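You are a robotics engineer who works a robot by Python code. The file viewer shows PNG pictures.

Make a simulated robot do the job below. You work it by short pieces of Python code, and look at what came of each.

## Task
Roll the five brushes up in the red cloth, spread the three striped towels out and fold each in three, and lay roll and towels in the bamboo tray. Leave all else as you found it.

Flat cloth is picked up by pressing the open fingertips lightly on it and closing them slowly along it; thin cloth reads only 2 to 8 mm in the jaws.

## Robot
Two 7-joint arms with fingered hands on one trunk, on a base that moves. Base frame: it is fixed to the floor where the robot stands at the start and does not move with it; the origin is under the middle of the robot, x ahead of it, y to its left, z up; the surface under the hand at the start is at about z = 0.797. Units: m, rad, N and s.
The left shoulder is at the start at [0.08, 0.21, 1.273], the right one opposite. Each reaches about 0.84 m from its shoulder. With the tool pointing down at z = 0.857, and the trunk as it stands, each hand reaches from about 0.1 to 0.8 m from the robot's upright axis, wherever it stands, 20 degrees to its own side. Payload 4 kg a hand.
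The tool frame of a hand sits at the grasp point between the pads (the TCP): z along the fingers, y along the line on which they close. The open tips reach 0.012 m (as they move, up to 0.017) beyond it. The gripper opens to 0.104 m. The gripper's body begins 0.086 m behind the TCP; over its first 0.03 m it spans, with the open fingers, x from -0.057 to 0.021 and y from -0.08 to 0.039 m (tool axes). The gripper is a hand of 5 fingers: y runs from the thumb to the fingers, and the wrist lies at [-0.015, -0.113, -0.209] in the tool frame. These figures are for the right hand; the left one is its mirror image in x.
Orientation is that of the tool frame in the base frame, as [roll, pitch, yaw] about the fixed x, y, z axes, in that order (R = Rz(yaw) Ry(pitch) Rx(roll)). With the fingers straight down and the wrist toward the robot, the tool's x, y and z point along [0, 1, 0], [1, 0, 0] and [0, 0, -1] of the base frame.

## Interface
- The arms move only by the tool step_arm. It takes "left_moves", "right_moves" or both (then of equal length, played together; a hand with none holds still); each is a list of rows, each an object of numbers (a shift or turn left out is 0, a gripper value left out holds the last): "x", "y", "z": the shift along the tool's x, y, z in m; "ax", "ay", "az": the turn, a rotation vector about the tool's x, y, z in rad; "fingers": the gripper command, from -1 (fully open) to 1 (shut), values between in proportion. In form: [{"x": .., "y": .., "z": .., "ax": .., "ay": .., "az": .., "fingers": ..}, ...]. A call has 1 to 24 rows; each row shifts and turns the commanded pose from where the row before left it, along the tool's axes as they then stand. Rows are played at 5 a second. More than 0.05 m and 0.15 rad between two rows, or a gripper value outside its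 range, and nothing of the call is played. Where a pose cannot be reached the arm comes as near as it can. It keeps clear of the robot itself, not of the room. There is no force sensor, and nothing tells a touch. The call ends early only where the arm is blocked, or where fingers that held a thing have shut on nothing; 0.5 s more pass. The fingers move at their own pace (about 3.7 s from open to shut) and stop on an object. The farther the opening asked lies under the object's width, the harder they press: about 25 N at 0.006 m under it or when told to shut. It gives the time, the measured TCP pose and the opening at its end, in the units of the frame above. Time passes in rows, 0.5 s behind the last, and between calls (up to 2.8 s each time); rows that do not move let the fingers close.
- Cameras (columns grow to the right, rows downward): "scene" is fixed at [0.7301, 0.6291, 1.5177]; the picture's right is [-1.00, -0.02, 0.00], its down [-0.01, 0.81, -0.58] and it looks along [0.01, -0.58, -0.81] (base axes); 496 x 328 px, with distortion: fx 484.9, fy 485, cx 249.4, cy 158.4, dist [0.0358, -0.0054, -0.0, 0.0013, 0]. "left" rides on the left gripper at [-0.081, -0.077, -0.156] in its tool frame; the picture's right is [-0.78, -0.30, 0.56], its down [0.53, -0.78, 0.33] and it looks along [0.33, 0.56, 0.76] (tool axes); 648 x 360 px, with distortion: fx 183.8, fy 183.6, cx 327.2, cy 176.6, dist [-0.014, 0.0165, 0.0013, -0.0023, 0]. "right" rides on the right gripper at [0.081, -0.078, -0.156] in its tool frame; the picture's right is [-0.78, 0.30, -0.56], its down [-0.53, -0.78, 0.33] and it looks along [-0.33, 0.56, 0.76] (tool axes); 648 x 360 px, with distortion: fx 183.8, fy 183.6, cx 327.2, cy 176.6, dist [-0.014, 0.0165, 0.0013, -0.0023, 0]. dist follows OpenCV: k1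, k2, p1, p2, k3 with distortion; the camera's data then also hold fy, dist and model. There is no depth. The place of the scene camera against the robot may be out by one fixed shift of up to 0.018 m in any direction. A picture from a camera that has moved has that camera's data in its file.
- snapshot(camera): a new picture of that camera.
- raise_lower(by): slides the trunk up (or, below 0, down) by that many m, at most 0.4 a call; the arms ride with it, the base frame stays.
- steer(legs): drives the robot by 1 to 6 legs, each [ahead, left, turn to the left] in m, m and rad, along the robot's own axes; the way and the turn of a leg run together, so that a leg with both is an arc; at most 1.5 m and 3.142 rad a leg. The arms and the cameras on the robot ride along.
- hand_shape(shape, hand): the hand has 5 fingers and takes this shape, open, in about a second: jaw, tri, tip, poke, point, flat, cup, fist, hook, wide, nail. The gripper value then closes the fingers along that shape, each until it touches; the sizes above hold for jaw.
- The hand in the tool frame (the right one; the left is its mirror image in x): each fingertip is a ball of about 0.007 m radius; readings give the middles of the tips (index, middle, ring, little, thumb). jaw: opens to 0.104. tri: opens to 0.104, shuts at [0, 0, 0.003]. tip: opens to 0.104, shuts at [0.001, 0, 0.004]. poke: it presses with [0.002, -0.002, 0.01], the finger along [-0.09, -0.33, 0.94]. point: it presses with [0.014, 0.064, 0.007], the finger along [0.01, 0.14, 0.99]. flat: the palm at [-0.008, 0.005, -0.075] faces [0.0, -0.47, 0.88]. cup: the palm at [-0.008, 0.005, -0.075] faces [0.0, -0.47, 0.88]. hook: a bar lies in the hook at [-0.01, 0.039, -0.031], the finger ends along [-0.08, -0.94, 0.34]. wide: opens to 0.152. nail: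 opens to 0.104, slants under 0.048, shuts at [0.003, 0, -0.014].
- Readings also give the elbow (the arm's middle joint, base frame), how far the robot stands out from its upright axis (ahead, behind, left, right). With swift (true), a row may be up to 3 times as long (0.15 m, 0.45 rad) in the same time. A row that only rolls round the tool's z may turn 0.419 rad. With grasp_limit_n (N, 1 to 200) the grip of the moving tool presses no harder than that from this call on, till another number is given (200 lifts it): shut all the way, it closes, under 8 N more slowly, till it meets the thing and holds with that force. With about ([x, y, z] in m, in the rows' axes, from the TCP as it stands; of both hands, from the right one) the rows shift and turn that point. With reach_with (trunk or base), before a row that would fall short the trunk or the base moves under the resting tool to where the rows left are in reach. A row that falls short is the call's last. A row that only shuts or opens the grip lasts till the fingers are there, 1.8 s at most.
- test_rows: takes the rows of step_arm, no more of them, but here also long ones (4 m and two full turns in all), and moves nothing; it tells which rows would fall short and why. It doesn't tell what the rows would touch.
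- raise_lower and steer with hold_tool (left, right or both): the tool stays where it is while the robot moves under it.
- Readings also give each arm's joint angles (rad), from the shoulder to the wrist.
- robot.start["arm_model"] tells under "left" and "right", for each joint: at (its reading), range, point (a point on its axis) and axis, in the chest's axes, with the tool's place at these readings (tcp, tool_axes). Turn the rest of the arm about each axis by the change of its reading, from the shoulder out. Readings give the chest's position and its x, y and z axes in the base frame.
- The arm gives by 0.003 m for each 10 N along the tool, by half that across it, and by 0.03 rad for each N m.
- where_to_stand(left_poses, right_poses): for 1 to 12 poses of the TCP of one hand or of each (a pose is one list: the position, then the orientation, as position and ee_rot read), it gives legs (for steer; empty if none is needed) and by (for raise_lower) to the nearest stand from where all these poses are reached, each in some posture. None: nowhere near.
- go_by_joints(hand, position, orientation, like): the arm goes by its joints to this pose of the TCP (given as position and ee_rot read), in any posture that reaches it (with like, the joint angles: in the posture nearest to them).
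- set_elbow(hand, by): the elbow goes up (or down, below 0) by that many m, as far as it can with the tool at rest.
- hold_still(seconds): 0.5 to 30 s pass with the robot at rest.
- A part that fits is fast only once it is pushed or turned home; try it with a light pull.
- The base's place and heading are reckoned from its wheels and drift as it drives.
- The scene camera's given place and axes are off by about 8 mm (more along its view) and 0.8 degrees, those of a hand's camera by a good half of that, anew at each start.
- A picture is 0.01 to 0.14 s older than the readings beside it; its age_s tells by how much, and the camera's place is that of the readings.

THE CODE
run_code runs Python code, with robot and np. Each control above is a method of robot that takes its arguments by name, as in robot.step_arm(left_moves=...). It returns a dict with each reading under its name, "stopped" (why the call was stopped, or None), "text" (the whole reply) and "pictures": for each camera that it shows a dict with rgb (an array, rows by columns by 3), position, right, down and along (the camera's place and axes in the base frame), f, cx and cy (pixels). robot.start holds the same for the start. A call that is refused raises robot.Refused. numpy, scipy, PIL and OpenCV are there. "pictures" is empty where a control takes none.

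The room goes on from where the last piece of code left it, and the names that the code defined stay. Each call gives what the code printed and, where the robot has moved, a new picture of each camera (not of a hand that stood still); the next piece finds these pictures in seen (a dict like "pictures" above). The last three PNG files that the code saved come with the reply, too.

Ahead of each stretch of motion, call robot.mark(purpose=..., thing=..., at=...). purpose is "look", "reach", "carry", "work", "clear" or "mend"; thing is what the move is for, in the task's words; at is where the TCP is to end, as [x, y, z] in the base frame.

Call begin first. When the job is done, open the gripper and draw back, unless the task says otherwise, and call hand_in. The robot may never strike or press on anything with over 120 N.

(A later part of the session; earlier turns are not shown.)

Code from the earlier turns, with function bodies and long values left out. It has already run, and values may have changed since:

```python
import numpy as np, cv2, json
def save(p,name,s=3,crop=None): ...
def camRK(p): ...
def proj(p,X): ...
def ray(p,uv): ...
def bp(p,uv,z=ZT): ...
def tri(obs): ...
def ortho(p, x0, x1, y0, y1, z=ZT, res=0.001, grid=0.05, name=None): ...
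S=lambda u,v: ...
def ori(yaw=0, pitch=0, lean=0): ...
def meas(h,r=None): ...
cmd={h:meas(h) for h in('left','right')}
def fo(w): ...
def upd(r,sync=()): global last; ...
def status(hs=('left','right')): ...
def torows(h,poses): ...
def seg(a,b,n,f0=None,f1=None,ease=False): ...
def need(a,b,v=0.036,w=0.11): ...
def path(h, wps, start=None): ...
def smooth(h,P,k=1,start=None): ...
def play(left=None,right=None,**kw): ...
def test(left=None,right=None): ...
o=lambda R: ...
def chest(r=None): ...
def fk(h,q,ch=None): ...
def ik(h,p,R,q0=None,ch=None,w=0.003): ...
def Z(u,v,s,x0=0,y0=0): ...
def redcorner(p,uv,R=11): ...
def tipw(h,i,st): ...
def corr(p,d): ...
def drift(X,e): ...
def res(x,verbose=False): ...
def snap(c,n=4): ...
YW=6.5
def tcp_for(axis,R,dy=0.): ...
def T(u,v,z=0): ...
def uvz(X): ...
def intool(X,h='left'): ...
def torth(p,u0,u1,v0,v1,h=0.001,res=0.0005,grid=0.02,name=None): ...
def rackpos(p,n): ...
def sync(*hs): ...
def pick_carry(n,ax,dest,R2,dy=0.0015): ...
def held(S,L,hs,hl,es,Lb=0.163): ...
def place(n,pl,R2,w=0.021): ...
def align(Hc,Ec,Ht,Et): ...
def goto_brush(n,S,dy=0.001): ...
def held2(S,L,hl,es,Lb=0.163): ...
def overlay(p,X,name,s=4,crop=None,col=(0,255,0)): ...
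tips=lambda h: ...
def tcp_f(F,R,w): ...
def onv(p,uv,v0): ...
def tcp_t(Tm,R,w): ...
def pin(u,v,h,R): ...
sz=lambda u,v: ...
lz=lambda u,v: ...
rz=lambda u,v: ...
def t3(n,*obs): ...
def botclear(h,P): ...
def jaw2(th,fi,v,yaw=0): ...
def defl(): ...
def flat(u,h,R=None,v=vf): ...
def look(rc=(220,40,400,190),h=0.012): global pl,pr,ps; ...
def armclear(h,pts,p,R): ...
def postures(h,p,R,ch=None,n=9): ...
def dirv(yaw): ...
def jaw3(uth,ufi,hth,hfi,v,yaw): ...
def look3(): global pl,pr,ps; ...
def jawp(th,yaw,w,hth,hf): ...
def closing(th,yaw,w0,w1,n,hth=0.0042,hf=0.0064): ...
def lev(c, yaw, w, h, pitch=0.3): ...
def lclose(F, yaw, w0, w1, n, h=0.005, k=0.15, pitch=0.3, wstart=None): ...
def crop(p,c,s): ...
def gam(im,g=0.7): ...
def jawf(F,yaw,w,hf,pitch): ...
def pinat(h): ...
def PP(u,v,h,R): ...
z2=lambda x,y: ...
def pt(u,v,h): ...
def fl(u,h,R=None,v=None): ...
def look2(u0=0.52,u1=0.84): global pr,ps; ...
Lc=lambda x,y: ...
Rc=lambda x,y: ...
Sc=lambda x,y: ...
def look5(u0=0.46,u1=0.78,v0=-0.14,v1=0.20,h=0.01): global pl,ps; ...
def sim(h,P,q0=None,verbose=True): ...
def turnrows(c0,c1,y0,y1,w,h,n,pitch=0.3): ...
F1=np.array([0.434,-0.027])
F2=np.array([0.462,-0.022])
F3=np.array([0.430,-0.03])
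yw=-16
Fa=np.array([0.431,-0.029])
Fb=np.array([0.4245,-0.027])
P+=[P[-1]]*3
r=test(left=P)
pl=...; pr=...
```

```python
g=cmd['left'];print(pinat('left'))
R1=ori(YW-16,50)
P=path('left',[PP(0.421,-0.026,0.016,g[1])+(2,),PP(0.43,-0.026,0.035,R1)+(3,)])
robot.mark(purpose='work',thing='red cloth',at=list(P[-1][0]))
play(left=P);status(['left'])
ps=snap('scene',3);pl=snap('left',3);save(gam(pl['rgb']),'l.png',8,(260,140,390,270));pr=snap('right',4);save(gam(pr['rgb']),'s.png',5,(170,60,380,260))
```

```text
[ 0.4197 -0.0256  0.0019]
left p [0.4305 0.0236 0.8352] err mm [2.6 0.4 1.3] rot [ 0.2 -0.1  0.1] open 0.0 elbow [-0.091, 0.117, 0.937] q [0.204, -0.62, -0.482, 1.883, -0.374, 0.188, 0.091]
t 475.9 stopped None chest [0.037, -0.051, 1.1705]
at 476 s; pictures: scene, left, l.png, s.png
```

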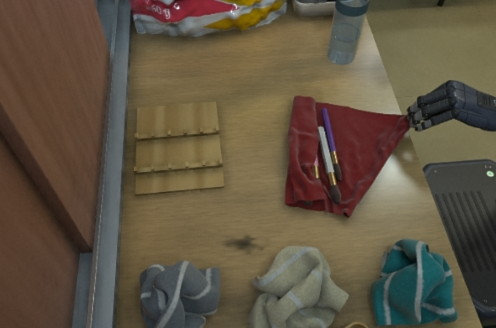

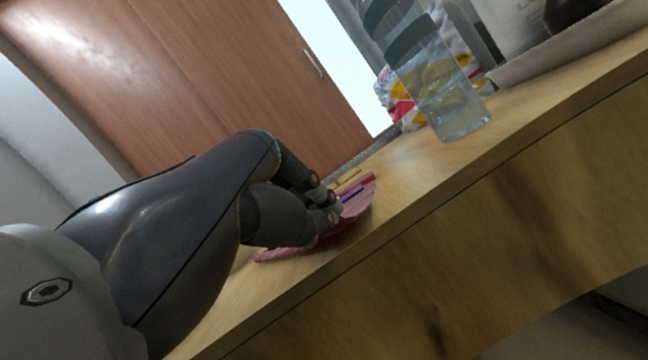

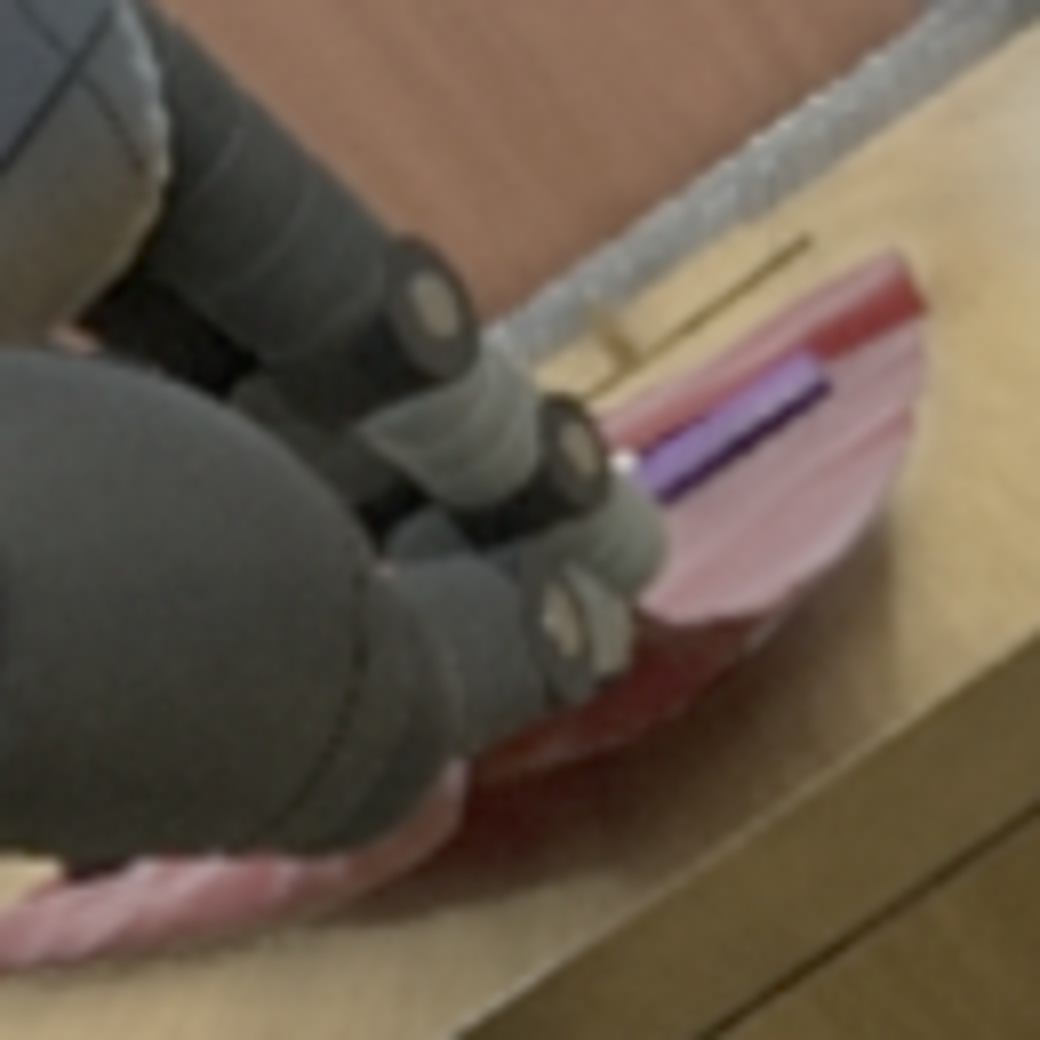

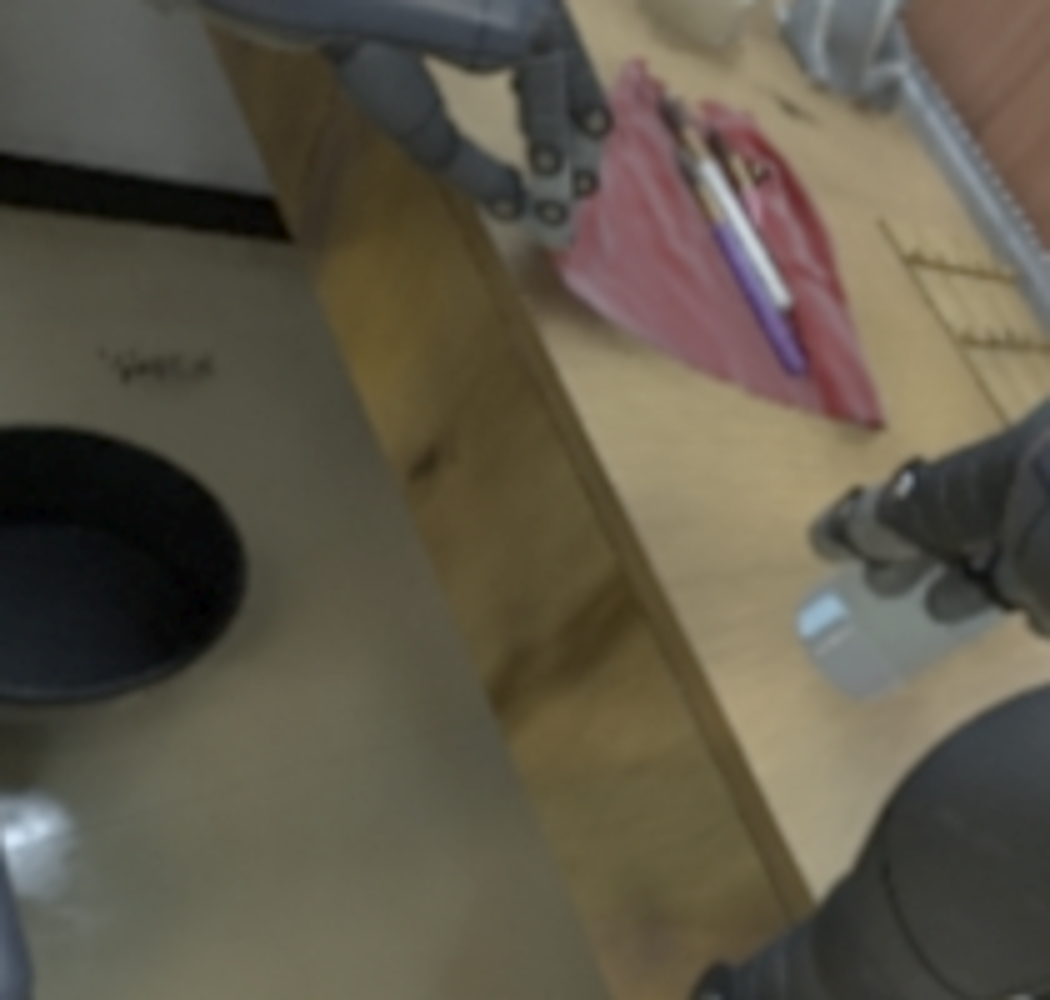

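```python
import inspect
ps=snap('scene',4);pl=snap('left',3)
torth(ps,0.38,0.80,-0.18,0.24,0.005,0.0005,0.02,'o.png');save(gam(pl['rgb']),'l.png',2);save(gam(ps['rgb']),'s.png',3)
status()
```

```text
left p [0.4305 0.0236 0.8352] err mm [2.6 0.4 1.3] rot [ 0.2 -0.1  0.1] open 0.0 elbow [-0.091, 0.117, 0.937] q [0.204, -0.62, -0.482, 1.883, -0.374, 0.188, 0.091]
right p [ 0.3547 -0.2459  0.93  ] err mm [-0.2 -1.5 -1. ] rot [-0.3  0.2  0. ] open 0.1008 elbow [0.056, -0.343, 0.897] q [-0.881, -0.429, 1.62, 2.375, 1.339, -1.74, -0.723]
t 475.9 stopped None chest [0.037, -0.051, 1.1705]
at 476 s; pictures: o.png, l.png, s.png
```

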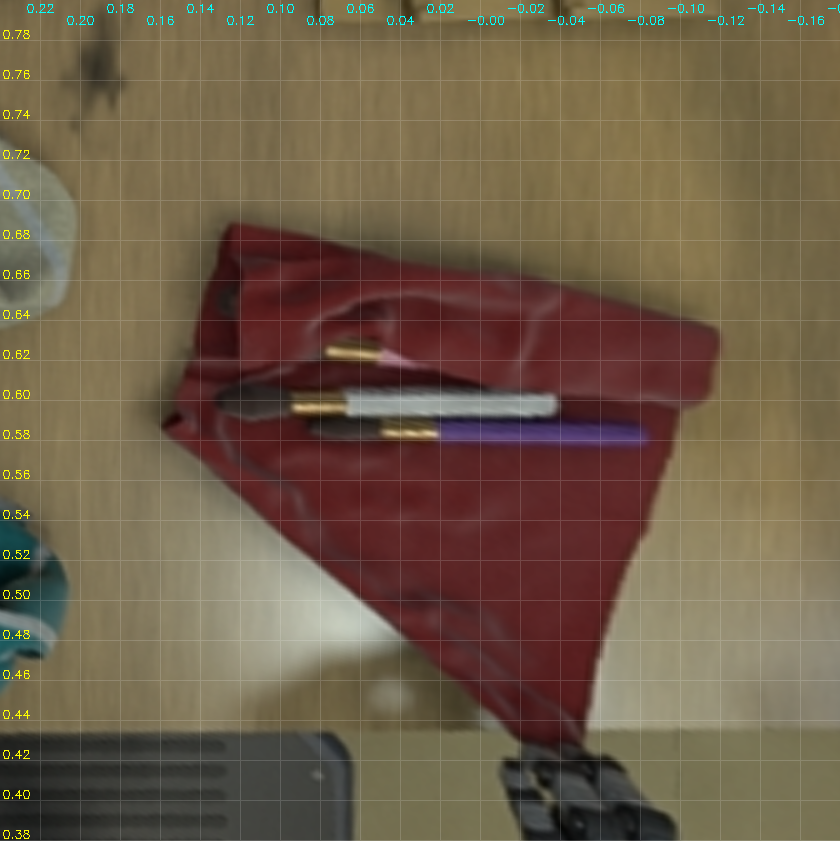

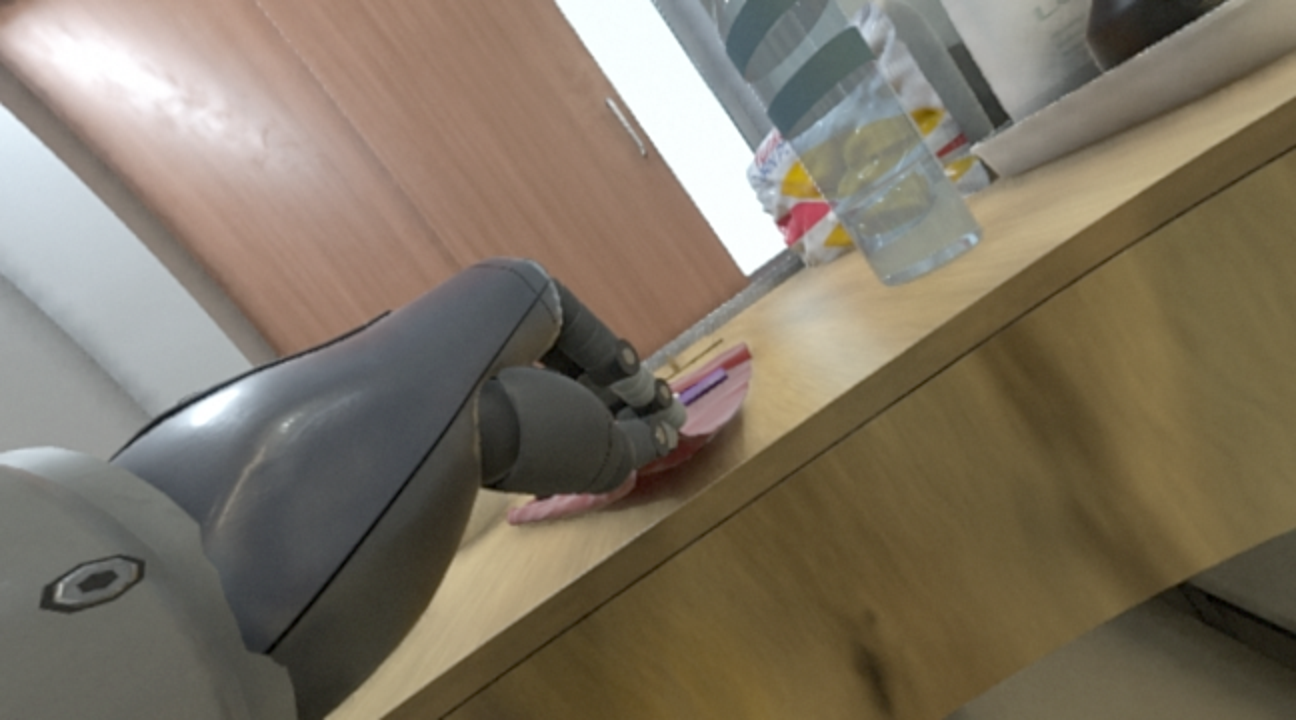

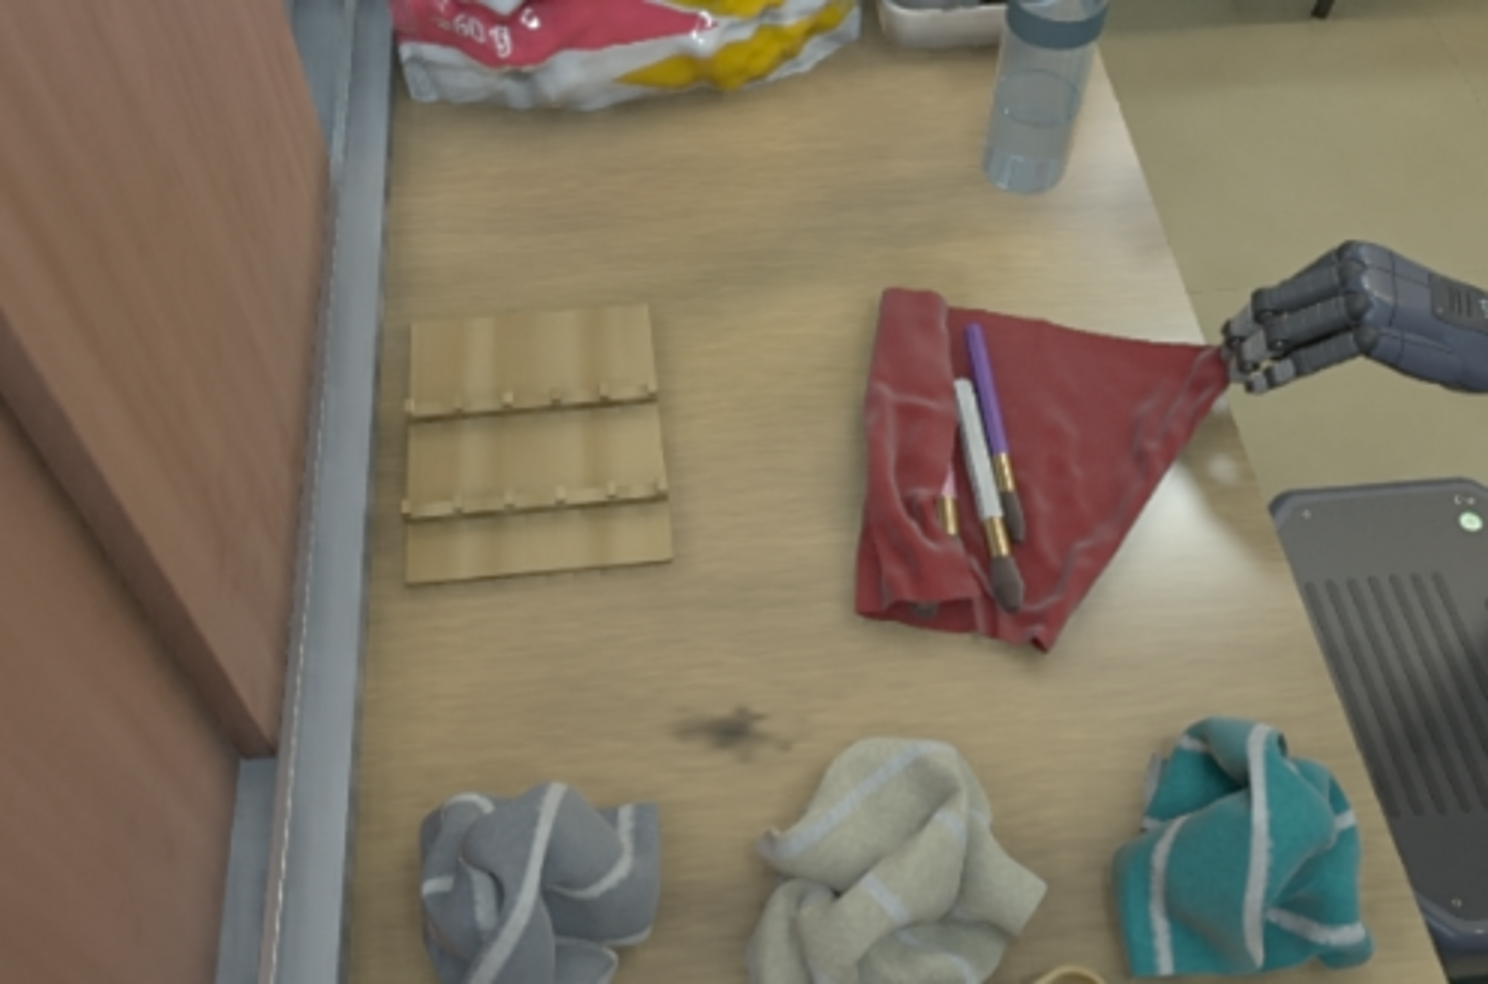

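```python
def arcP():
    P=[];n=20
    for i in range(1,n+1):
        s=i/n;th=np.radians(10+(168-10)*s)
        rad=0.155-0.008*s
        u=0.583-rad*np.cos(th);h=0.008+rad*np.sin(th)*(1-0.10*np.sin(th)**2)
        v=-0.026-0.036*min(1,s*1.4)
        P.append(PP(u,v,h,ori(YW-16+6*s,50-55*min(1,s*1.1))))
    return P
P=arcP()
for p in P[::3]+P[-1:]: print(uvz(p[0]).round(3))
r=test(left=P);sim('left',P);print(botclear('left',P))
```

```text
[ 0.434 -0.028  0.057]
[ 0.467 -0.036  0.108]
[ 0.518 -0.043  0.137]
[ 0.579 -0.051  0.147]
[ 0.64  -0.059  0.137]
[ 0.691 -0.062  0.109]
[ 0.722 -0.062  0.061]
[ 0.727 -0.062  0.041]
every row is in reach
left fingertips at the last pose, as now bent (base frame): [[0.731, 0.014, 0.837], [0.734, 0.032, 0.836], [0.734, 0.048, 0.84], [0.736, 0.063, 0.852], [0.727, 0.024, 0.838]]
err 0.0000 bottle 0.126 margin 0.44 elbow_h 0.07 q [-0.2   1.16 -0.61  0.5   0.38 -1.05  0.34]
0.062
at 476 s; pictures: scene
```

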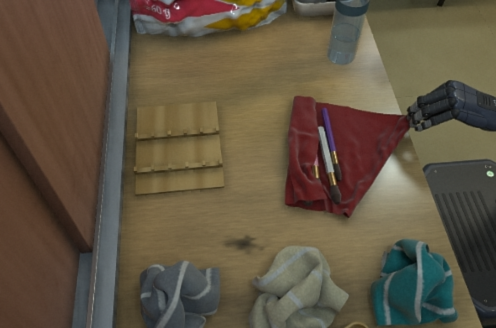

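```python
robot.mark(purpose='work',thing='red cloth',at=P[-1][0].tolist())
play(left=P[:11]);status(['left'])
ps=snap('scene',4);pl=snap('left',3)
save(gam(pl['rgb']),'l.png',2);save(gam(ps['rgb']),'s.png',6,(250,50,450,235))
```

```text
left p [0.6046 0.0155 0.9443] err mm [2.1 0.7 1.7] rot [-0.2 -0.1 -0.1] open 0.0 elbow [0.275, 0.239, 0.944] q [0.176, 0.756, -0.881, 1.686, 0.096, -1.347, 0.611]
t 478.6 stopped None chest [0.0381, -0.0507, 1.1705]
at 479 s; pictures: scene, left, l.png, s.png
```

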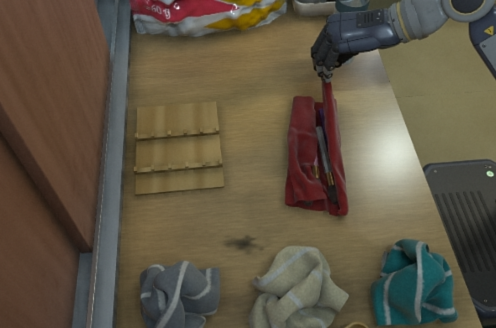

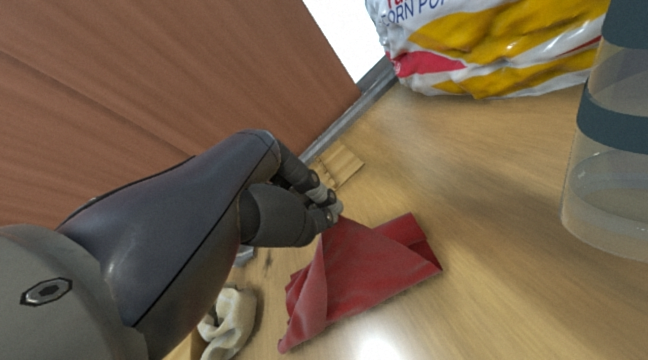

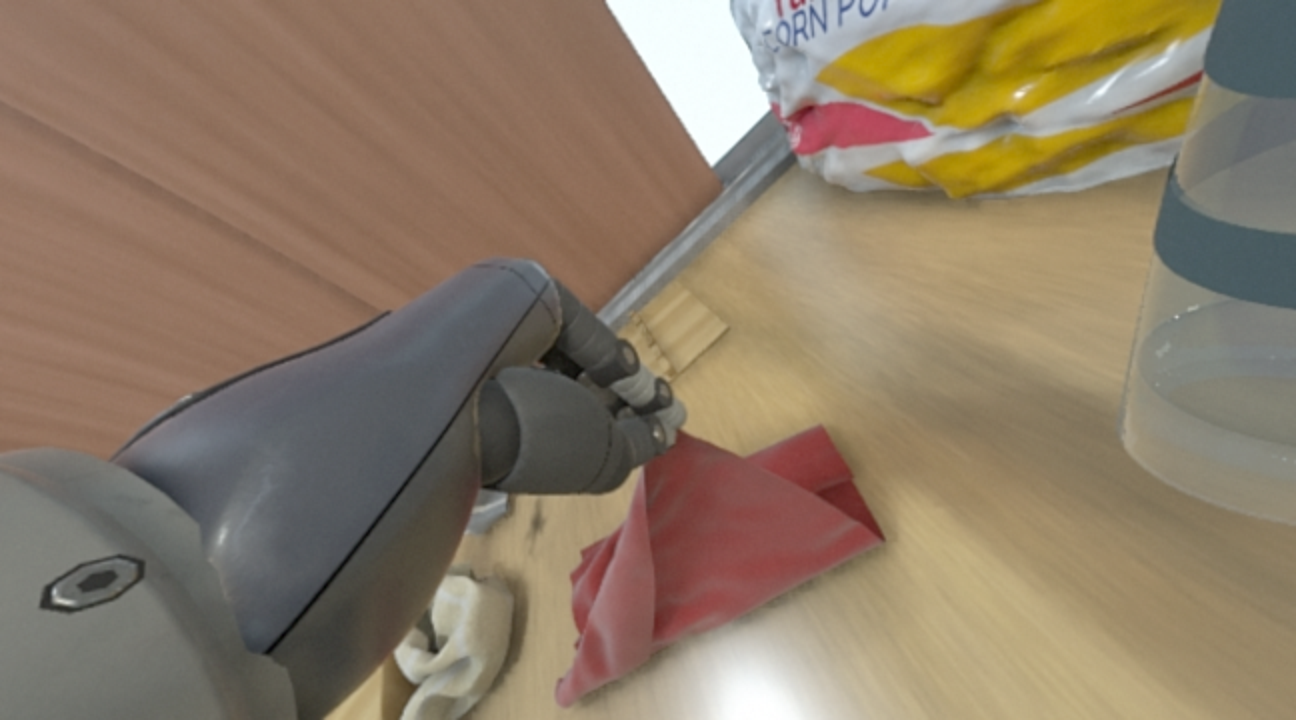

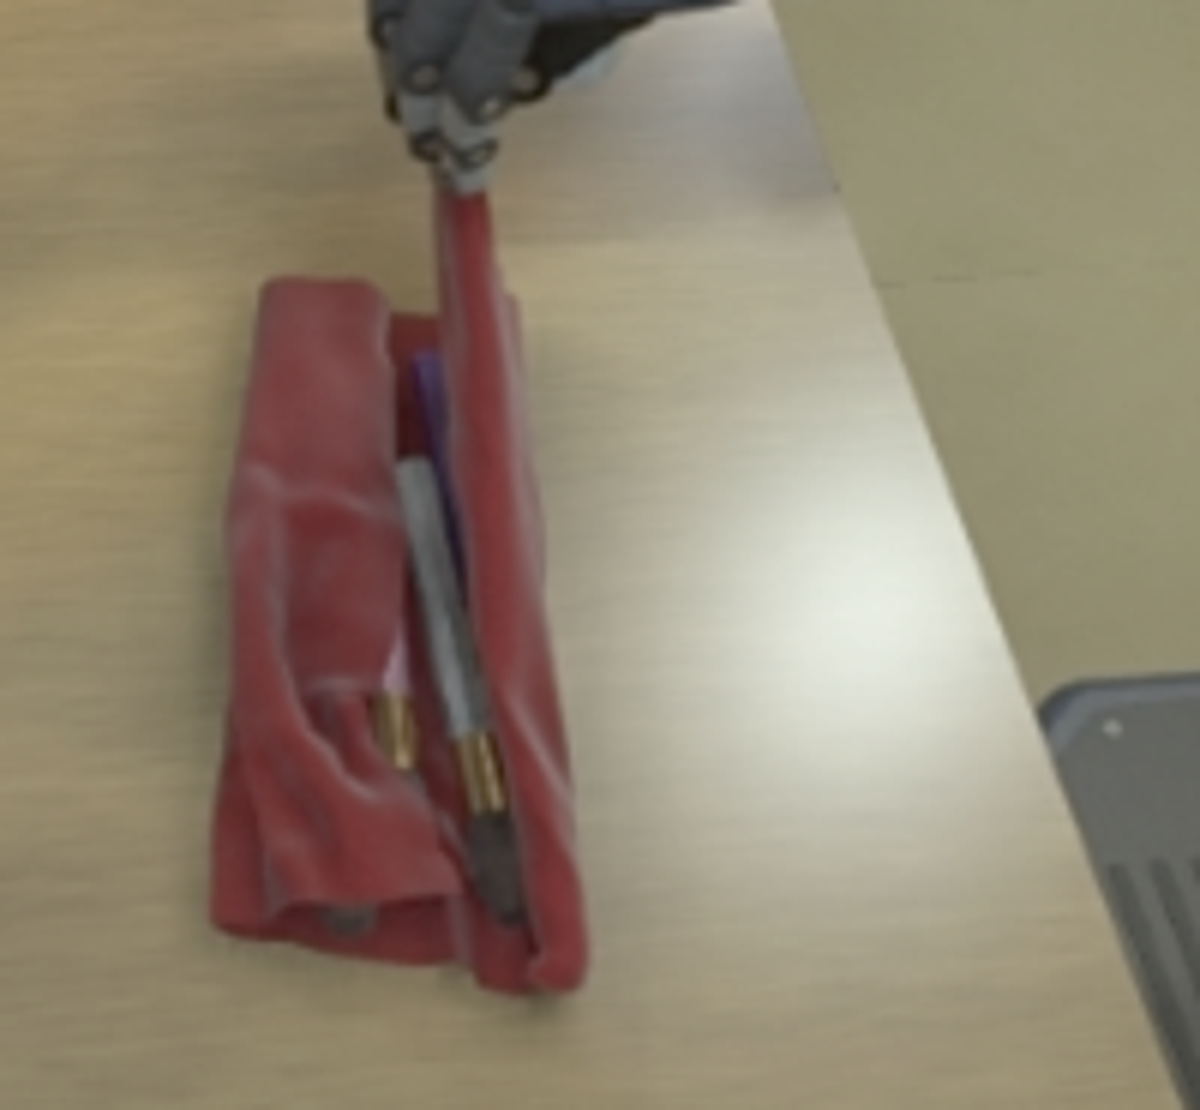

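```python
play(left=P[11:]);status(['left'])
ps=snap('scene',4);pl=snap('left',3)
torth(ps,0.50,0.80,-0.16,0.22,0.01,0.0004,0.02,'o.png');save(gam(pl['rgb']),'l.png',2);save(gam(ps['rgb']),'s.png',6,(230,50,430,235))
```

```text
left p [0.7327 0.0208 0.8401] err mm [3.3 0.1 1.7] rot [ 0.1 -0.1 -0. ] open 0.0 elbow [0.363, 0.165, 1.042] q [-0.175, 1.178, -0.707, 0.51, 0.454, -1.051, 0.368]
t 484.6 stopped None chest [0.0391, -0.051, 1.1706]
at 486 s; pictures: scene, left, o.png, l.png, s.png
```

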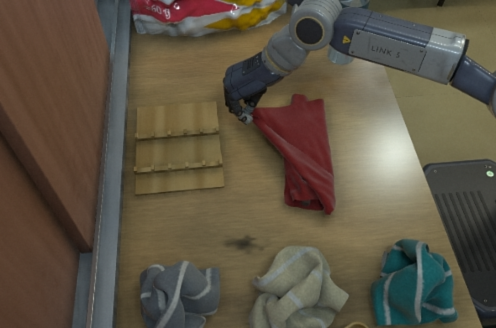

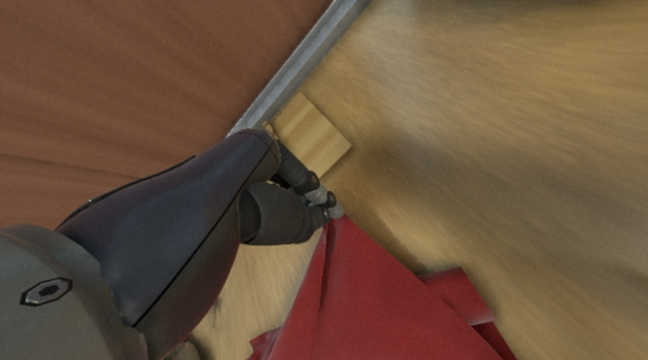

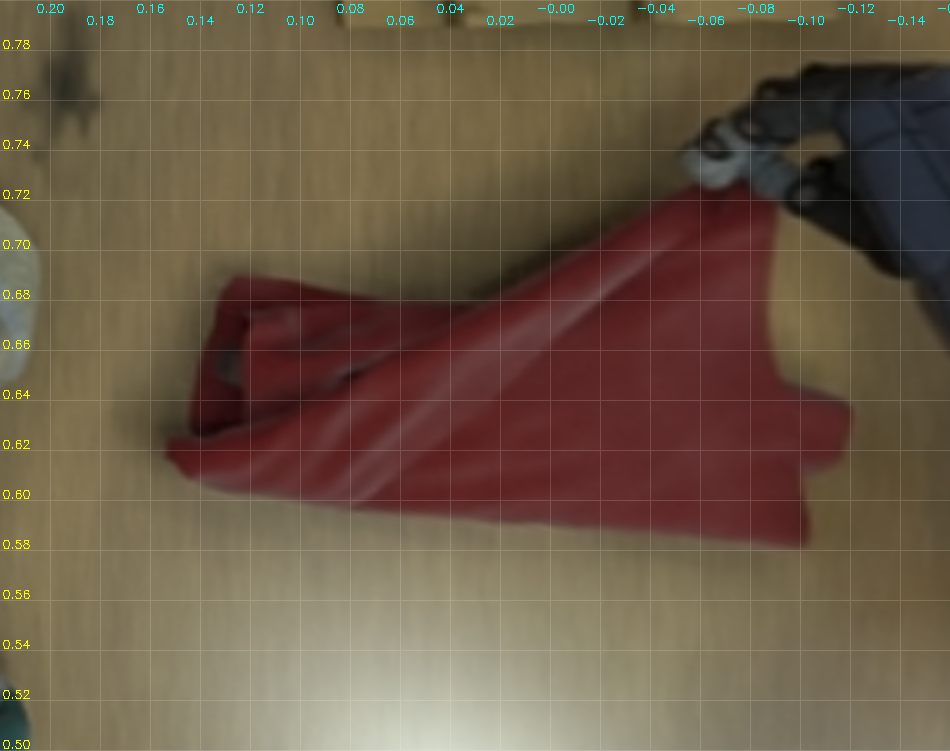

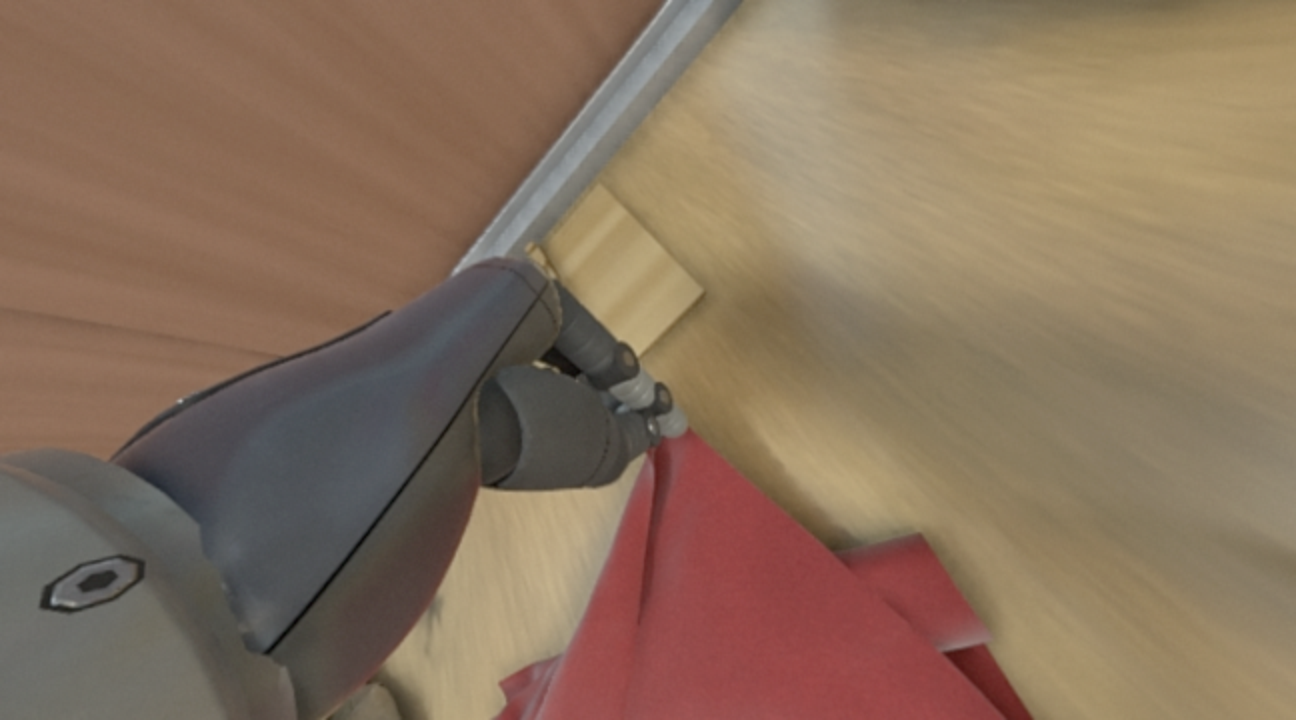

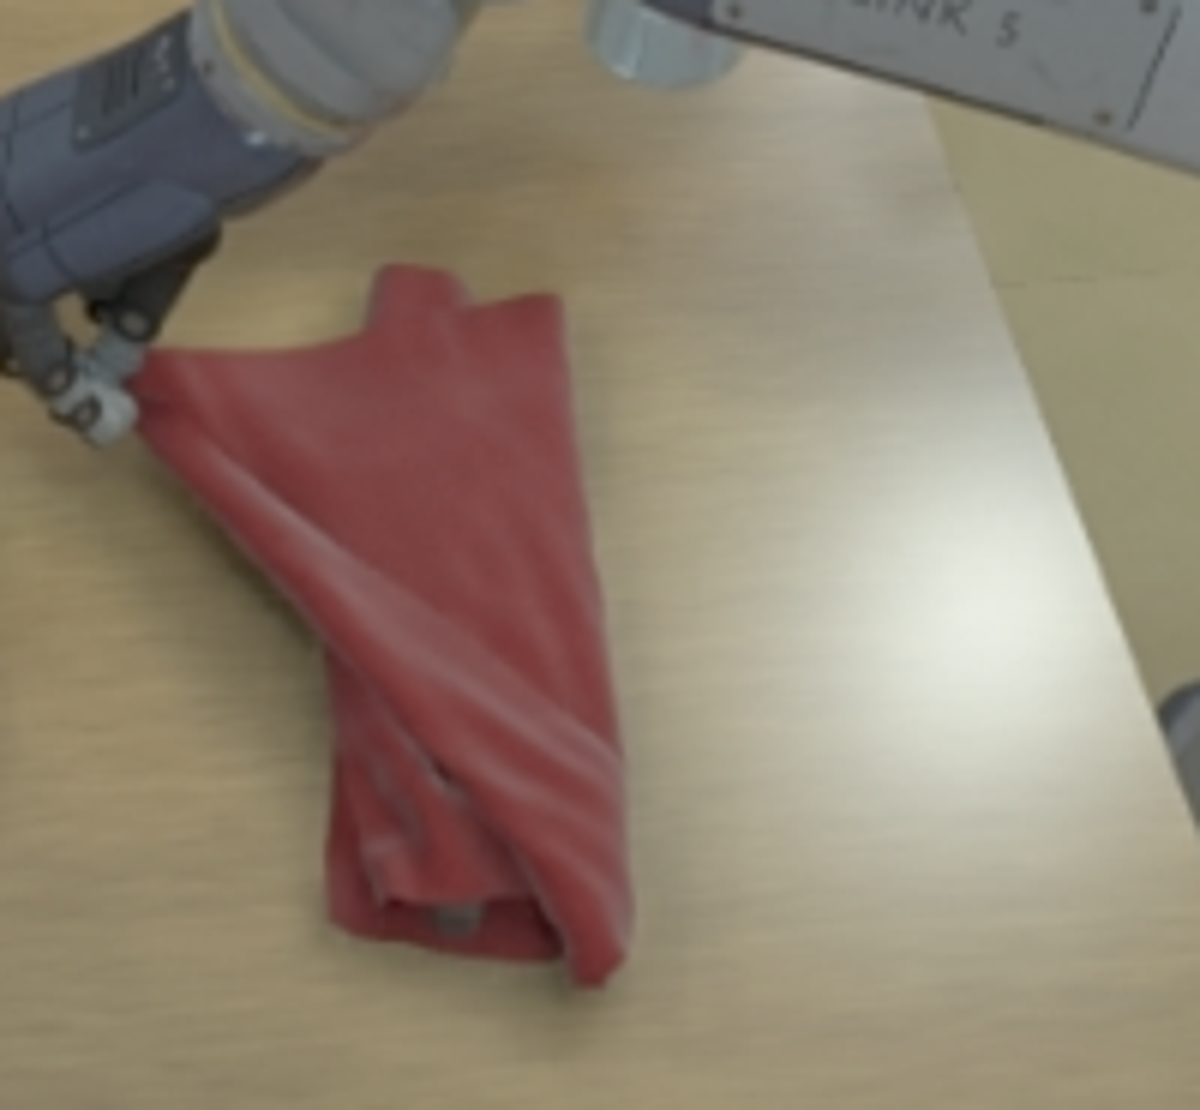

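```python
R0=ori(YW-10,-3)
P1=path('left',[(PP(0.731,-0.062,0.020,R0)[0],R0,None,3),(None,None,0.028,1)])
R1=ori(YW-8,2)
P2=path('left',[(T(0.725,-0.055,0.06),R0,0.035,3),(T(0.65,0.02,0.115),R1,0.07,5)],start=(P1[-1][0],P1[-1][1]))
r=test(left=P1+P2)
if r['text'].startswith('every'):
    robot.mark(purpose='work',thing='red cloth',at=P1[-1][0].tolist());play(left=P1)
    robot.mark(purpose='clear',thing='red cloth',at=P2[-1][0].tolist());play(left=P2);status(['left'])
    ps=snap('scene',4);pl=snap('left',3)
    torth(ps,0.52,0.78,-0.16,0.20,0.01,0.0004,0.02,'o.png');torth(pl,0.52,0.78,-0.16,0.20,0.01,0.0004,0.02,'l.png');save(gam(ps['rgb']),'s.png',6,(230,50,430,235))
```

```text
every row is in reach
left fingertips at the last pose, as now bent (base frame): [[0.642, 0.088, 0.911], [0.652, 0.106, 0.908], [0.647, 0.121, 0.914], [0.648, 0.136, 0.926], [0.649, 0.097, 0.914]]
left p [0.646  0.0947 0.9135] err mm [2.4 1.2 1.5] rot [-0.2  0.1 -0. ] open 0.0693 elbow [0.302, 0.257, 0.975] q [0.222, 0.909, -0.777, 1.377, 0.344, -1.407, 0.457]
t 493.0 stopped None chest [0.0389, -0.0507, 1.1704]
at 493 s; pictures: scene, left, o.png, l.png, s.png
```

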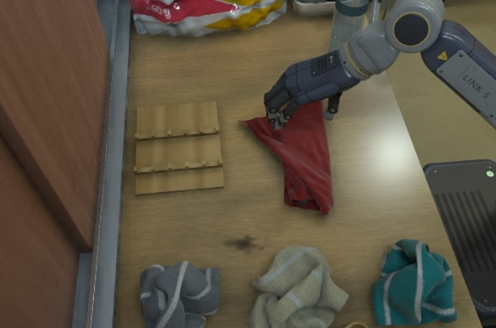

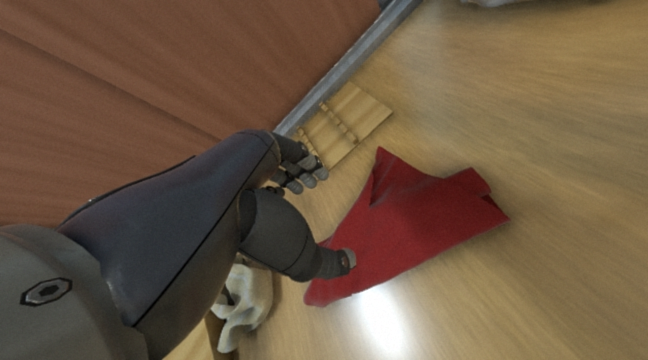

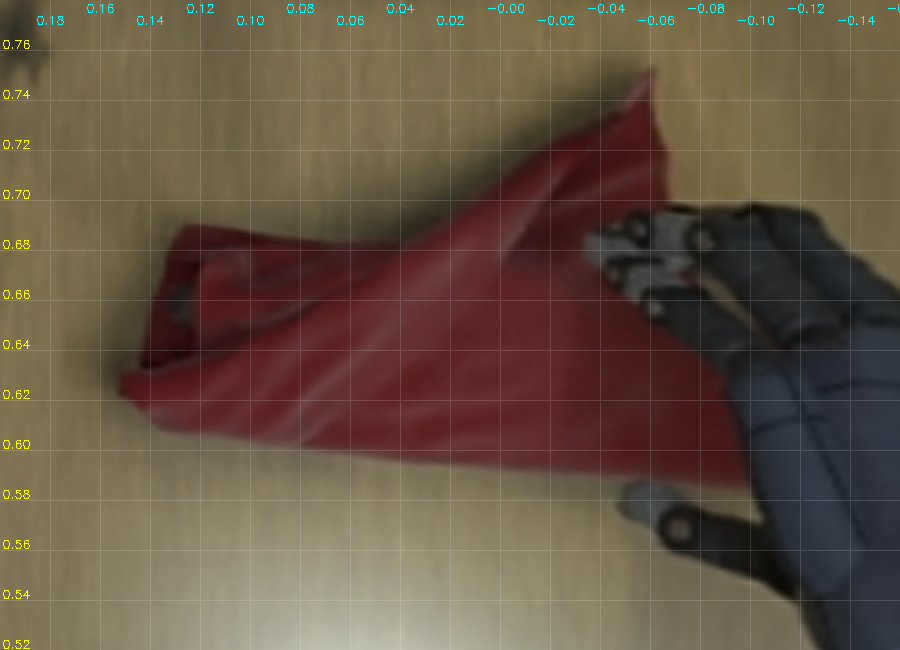

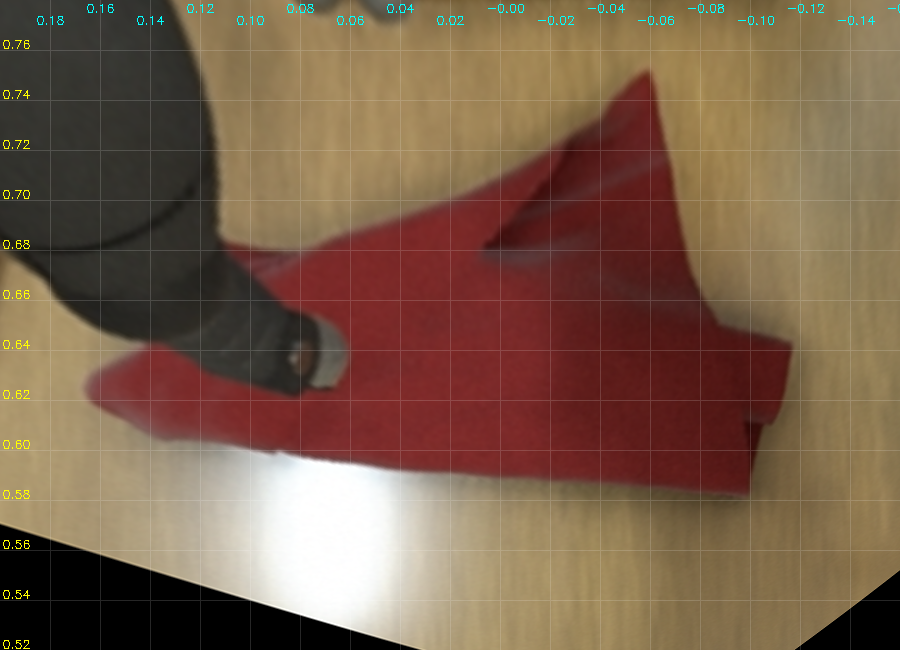

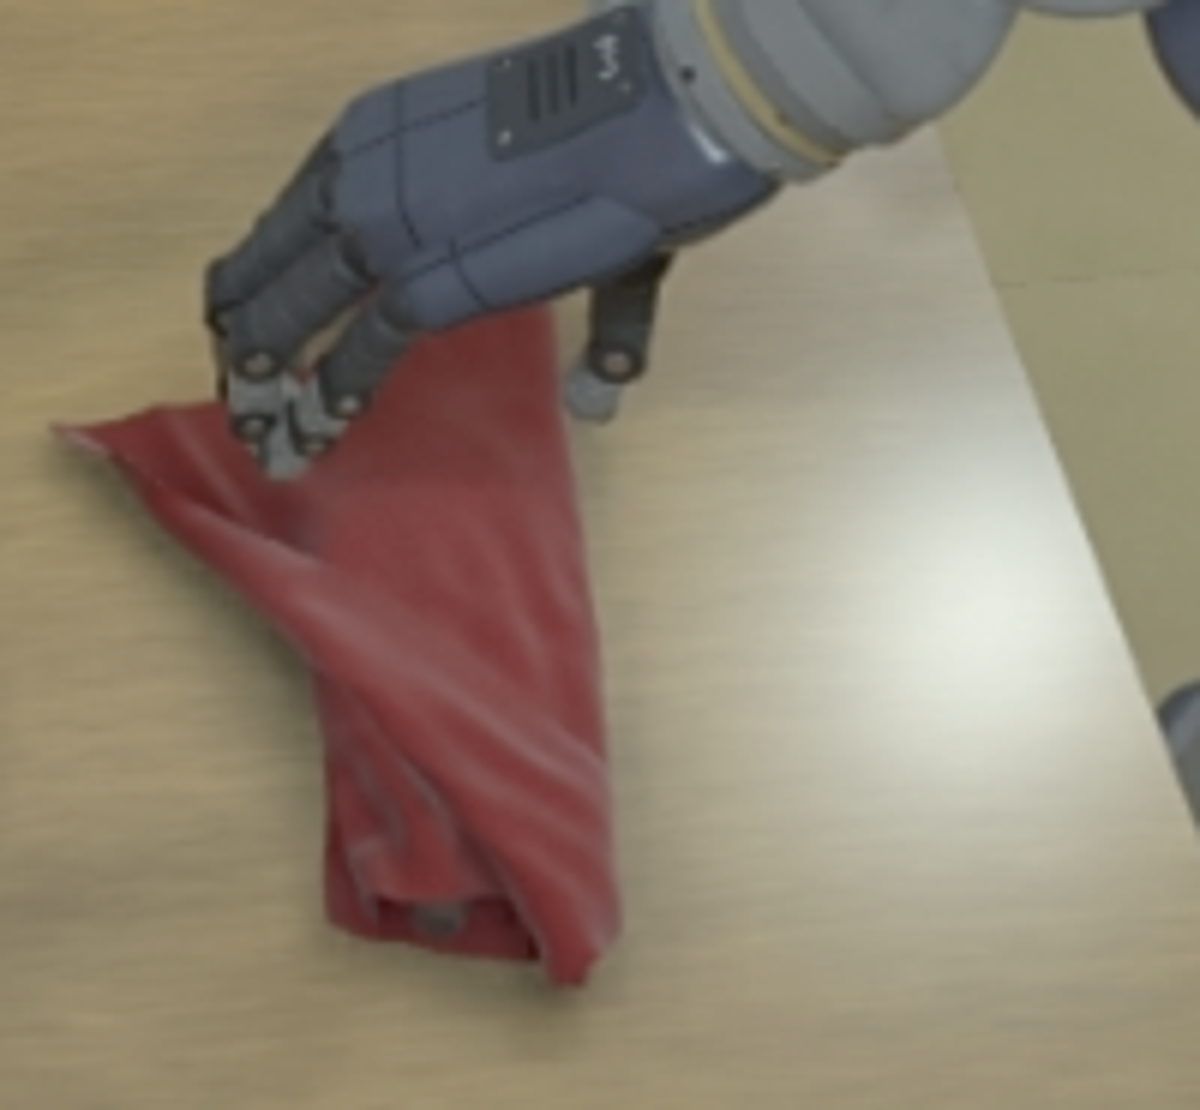

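```python
print(tips('left'))
```

```text
[array([0.6879, 0.0873, 0.9113]), array([0.6879, 0.1046, 0.911 ]), array([0.6893, 0.1201, 0.9142]), array([0.6888, 0.1363, 0.9269]), array([0.6036, 0.0966, 0.9089])]
at 493 s; pictures: none, as the robot has not moved
```

```python
c=(0.632,0.036);yw=-8
a=lev(c,yw,0.100,0.055);b=lev(c,yw,0.100,0.0075)
P=path('left',[(a[0],a[1],0.100,4),(b[0],b[1],0.100,5)])
C=[lev(c,yw,w,0.0075) for w in np.linspace(0.100,0.044,9)[1:]]
r=test(left=P+C)
if r['text'].startswith('every'):
    robot.mark(purpose='reach',thing='brush roll',at=b[0].tolist());play(left=P+C,grasp_limit_n=8);status(['left'])
    ps=snap('scene',4);pl=snap('left',3)
    torth(ps,0.52,0.78,-0.16,0.20,0.01,0.0004,0.02,'o.png');save(gam(pl['rgb']),'l.png',4,(200,120,520,360));save(gam(ps['rgb']),'s.png',6,(230,50,430,235))
```

```text
every row is in reach
left fingertips at the last pose, as now bent (base frame): [[0.669, 0.101, 0.806], [0.669, 0.118, 0.806], [0.67, 0.134, 0.809], [0.67, 0.149, 0.822], [0.584, 0.109, 0.806]]
left p [0.626  0.1084 0.8102] err mm [2.2 1.1 1.9] rot [-0.3  0.1 -0. ] open 0.0735 elbow [0.252, 0.256, 0.933] q [0.304, 0.698, -0.855, 1.335, 0.258, -1.199, 0.426]
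t 497.5 stopped None chest [0.0383, -0.0505, 1.171]
at 498 s; pictures: scene, left, o.png, l.png, s.png
```

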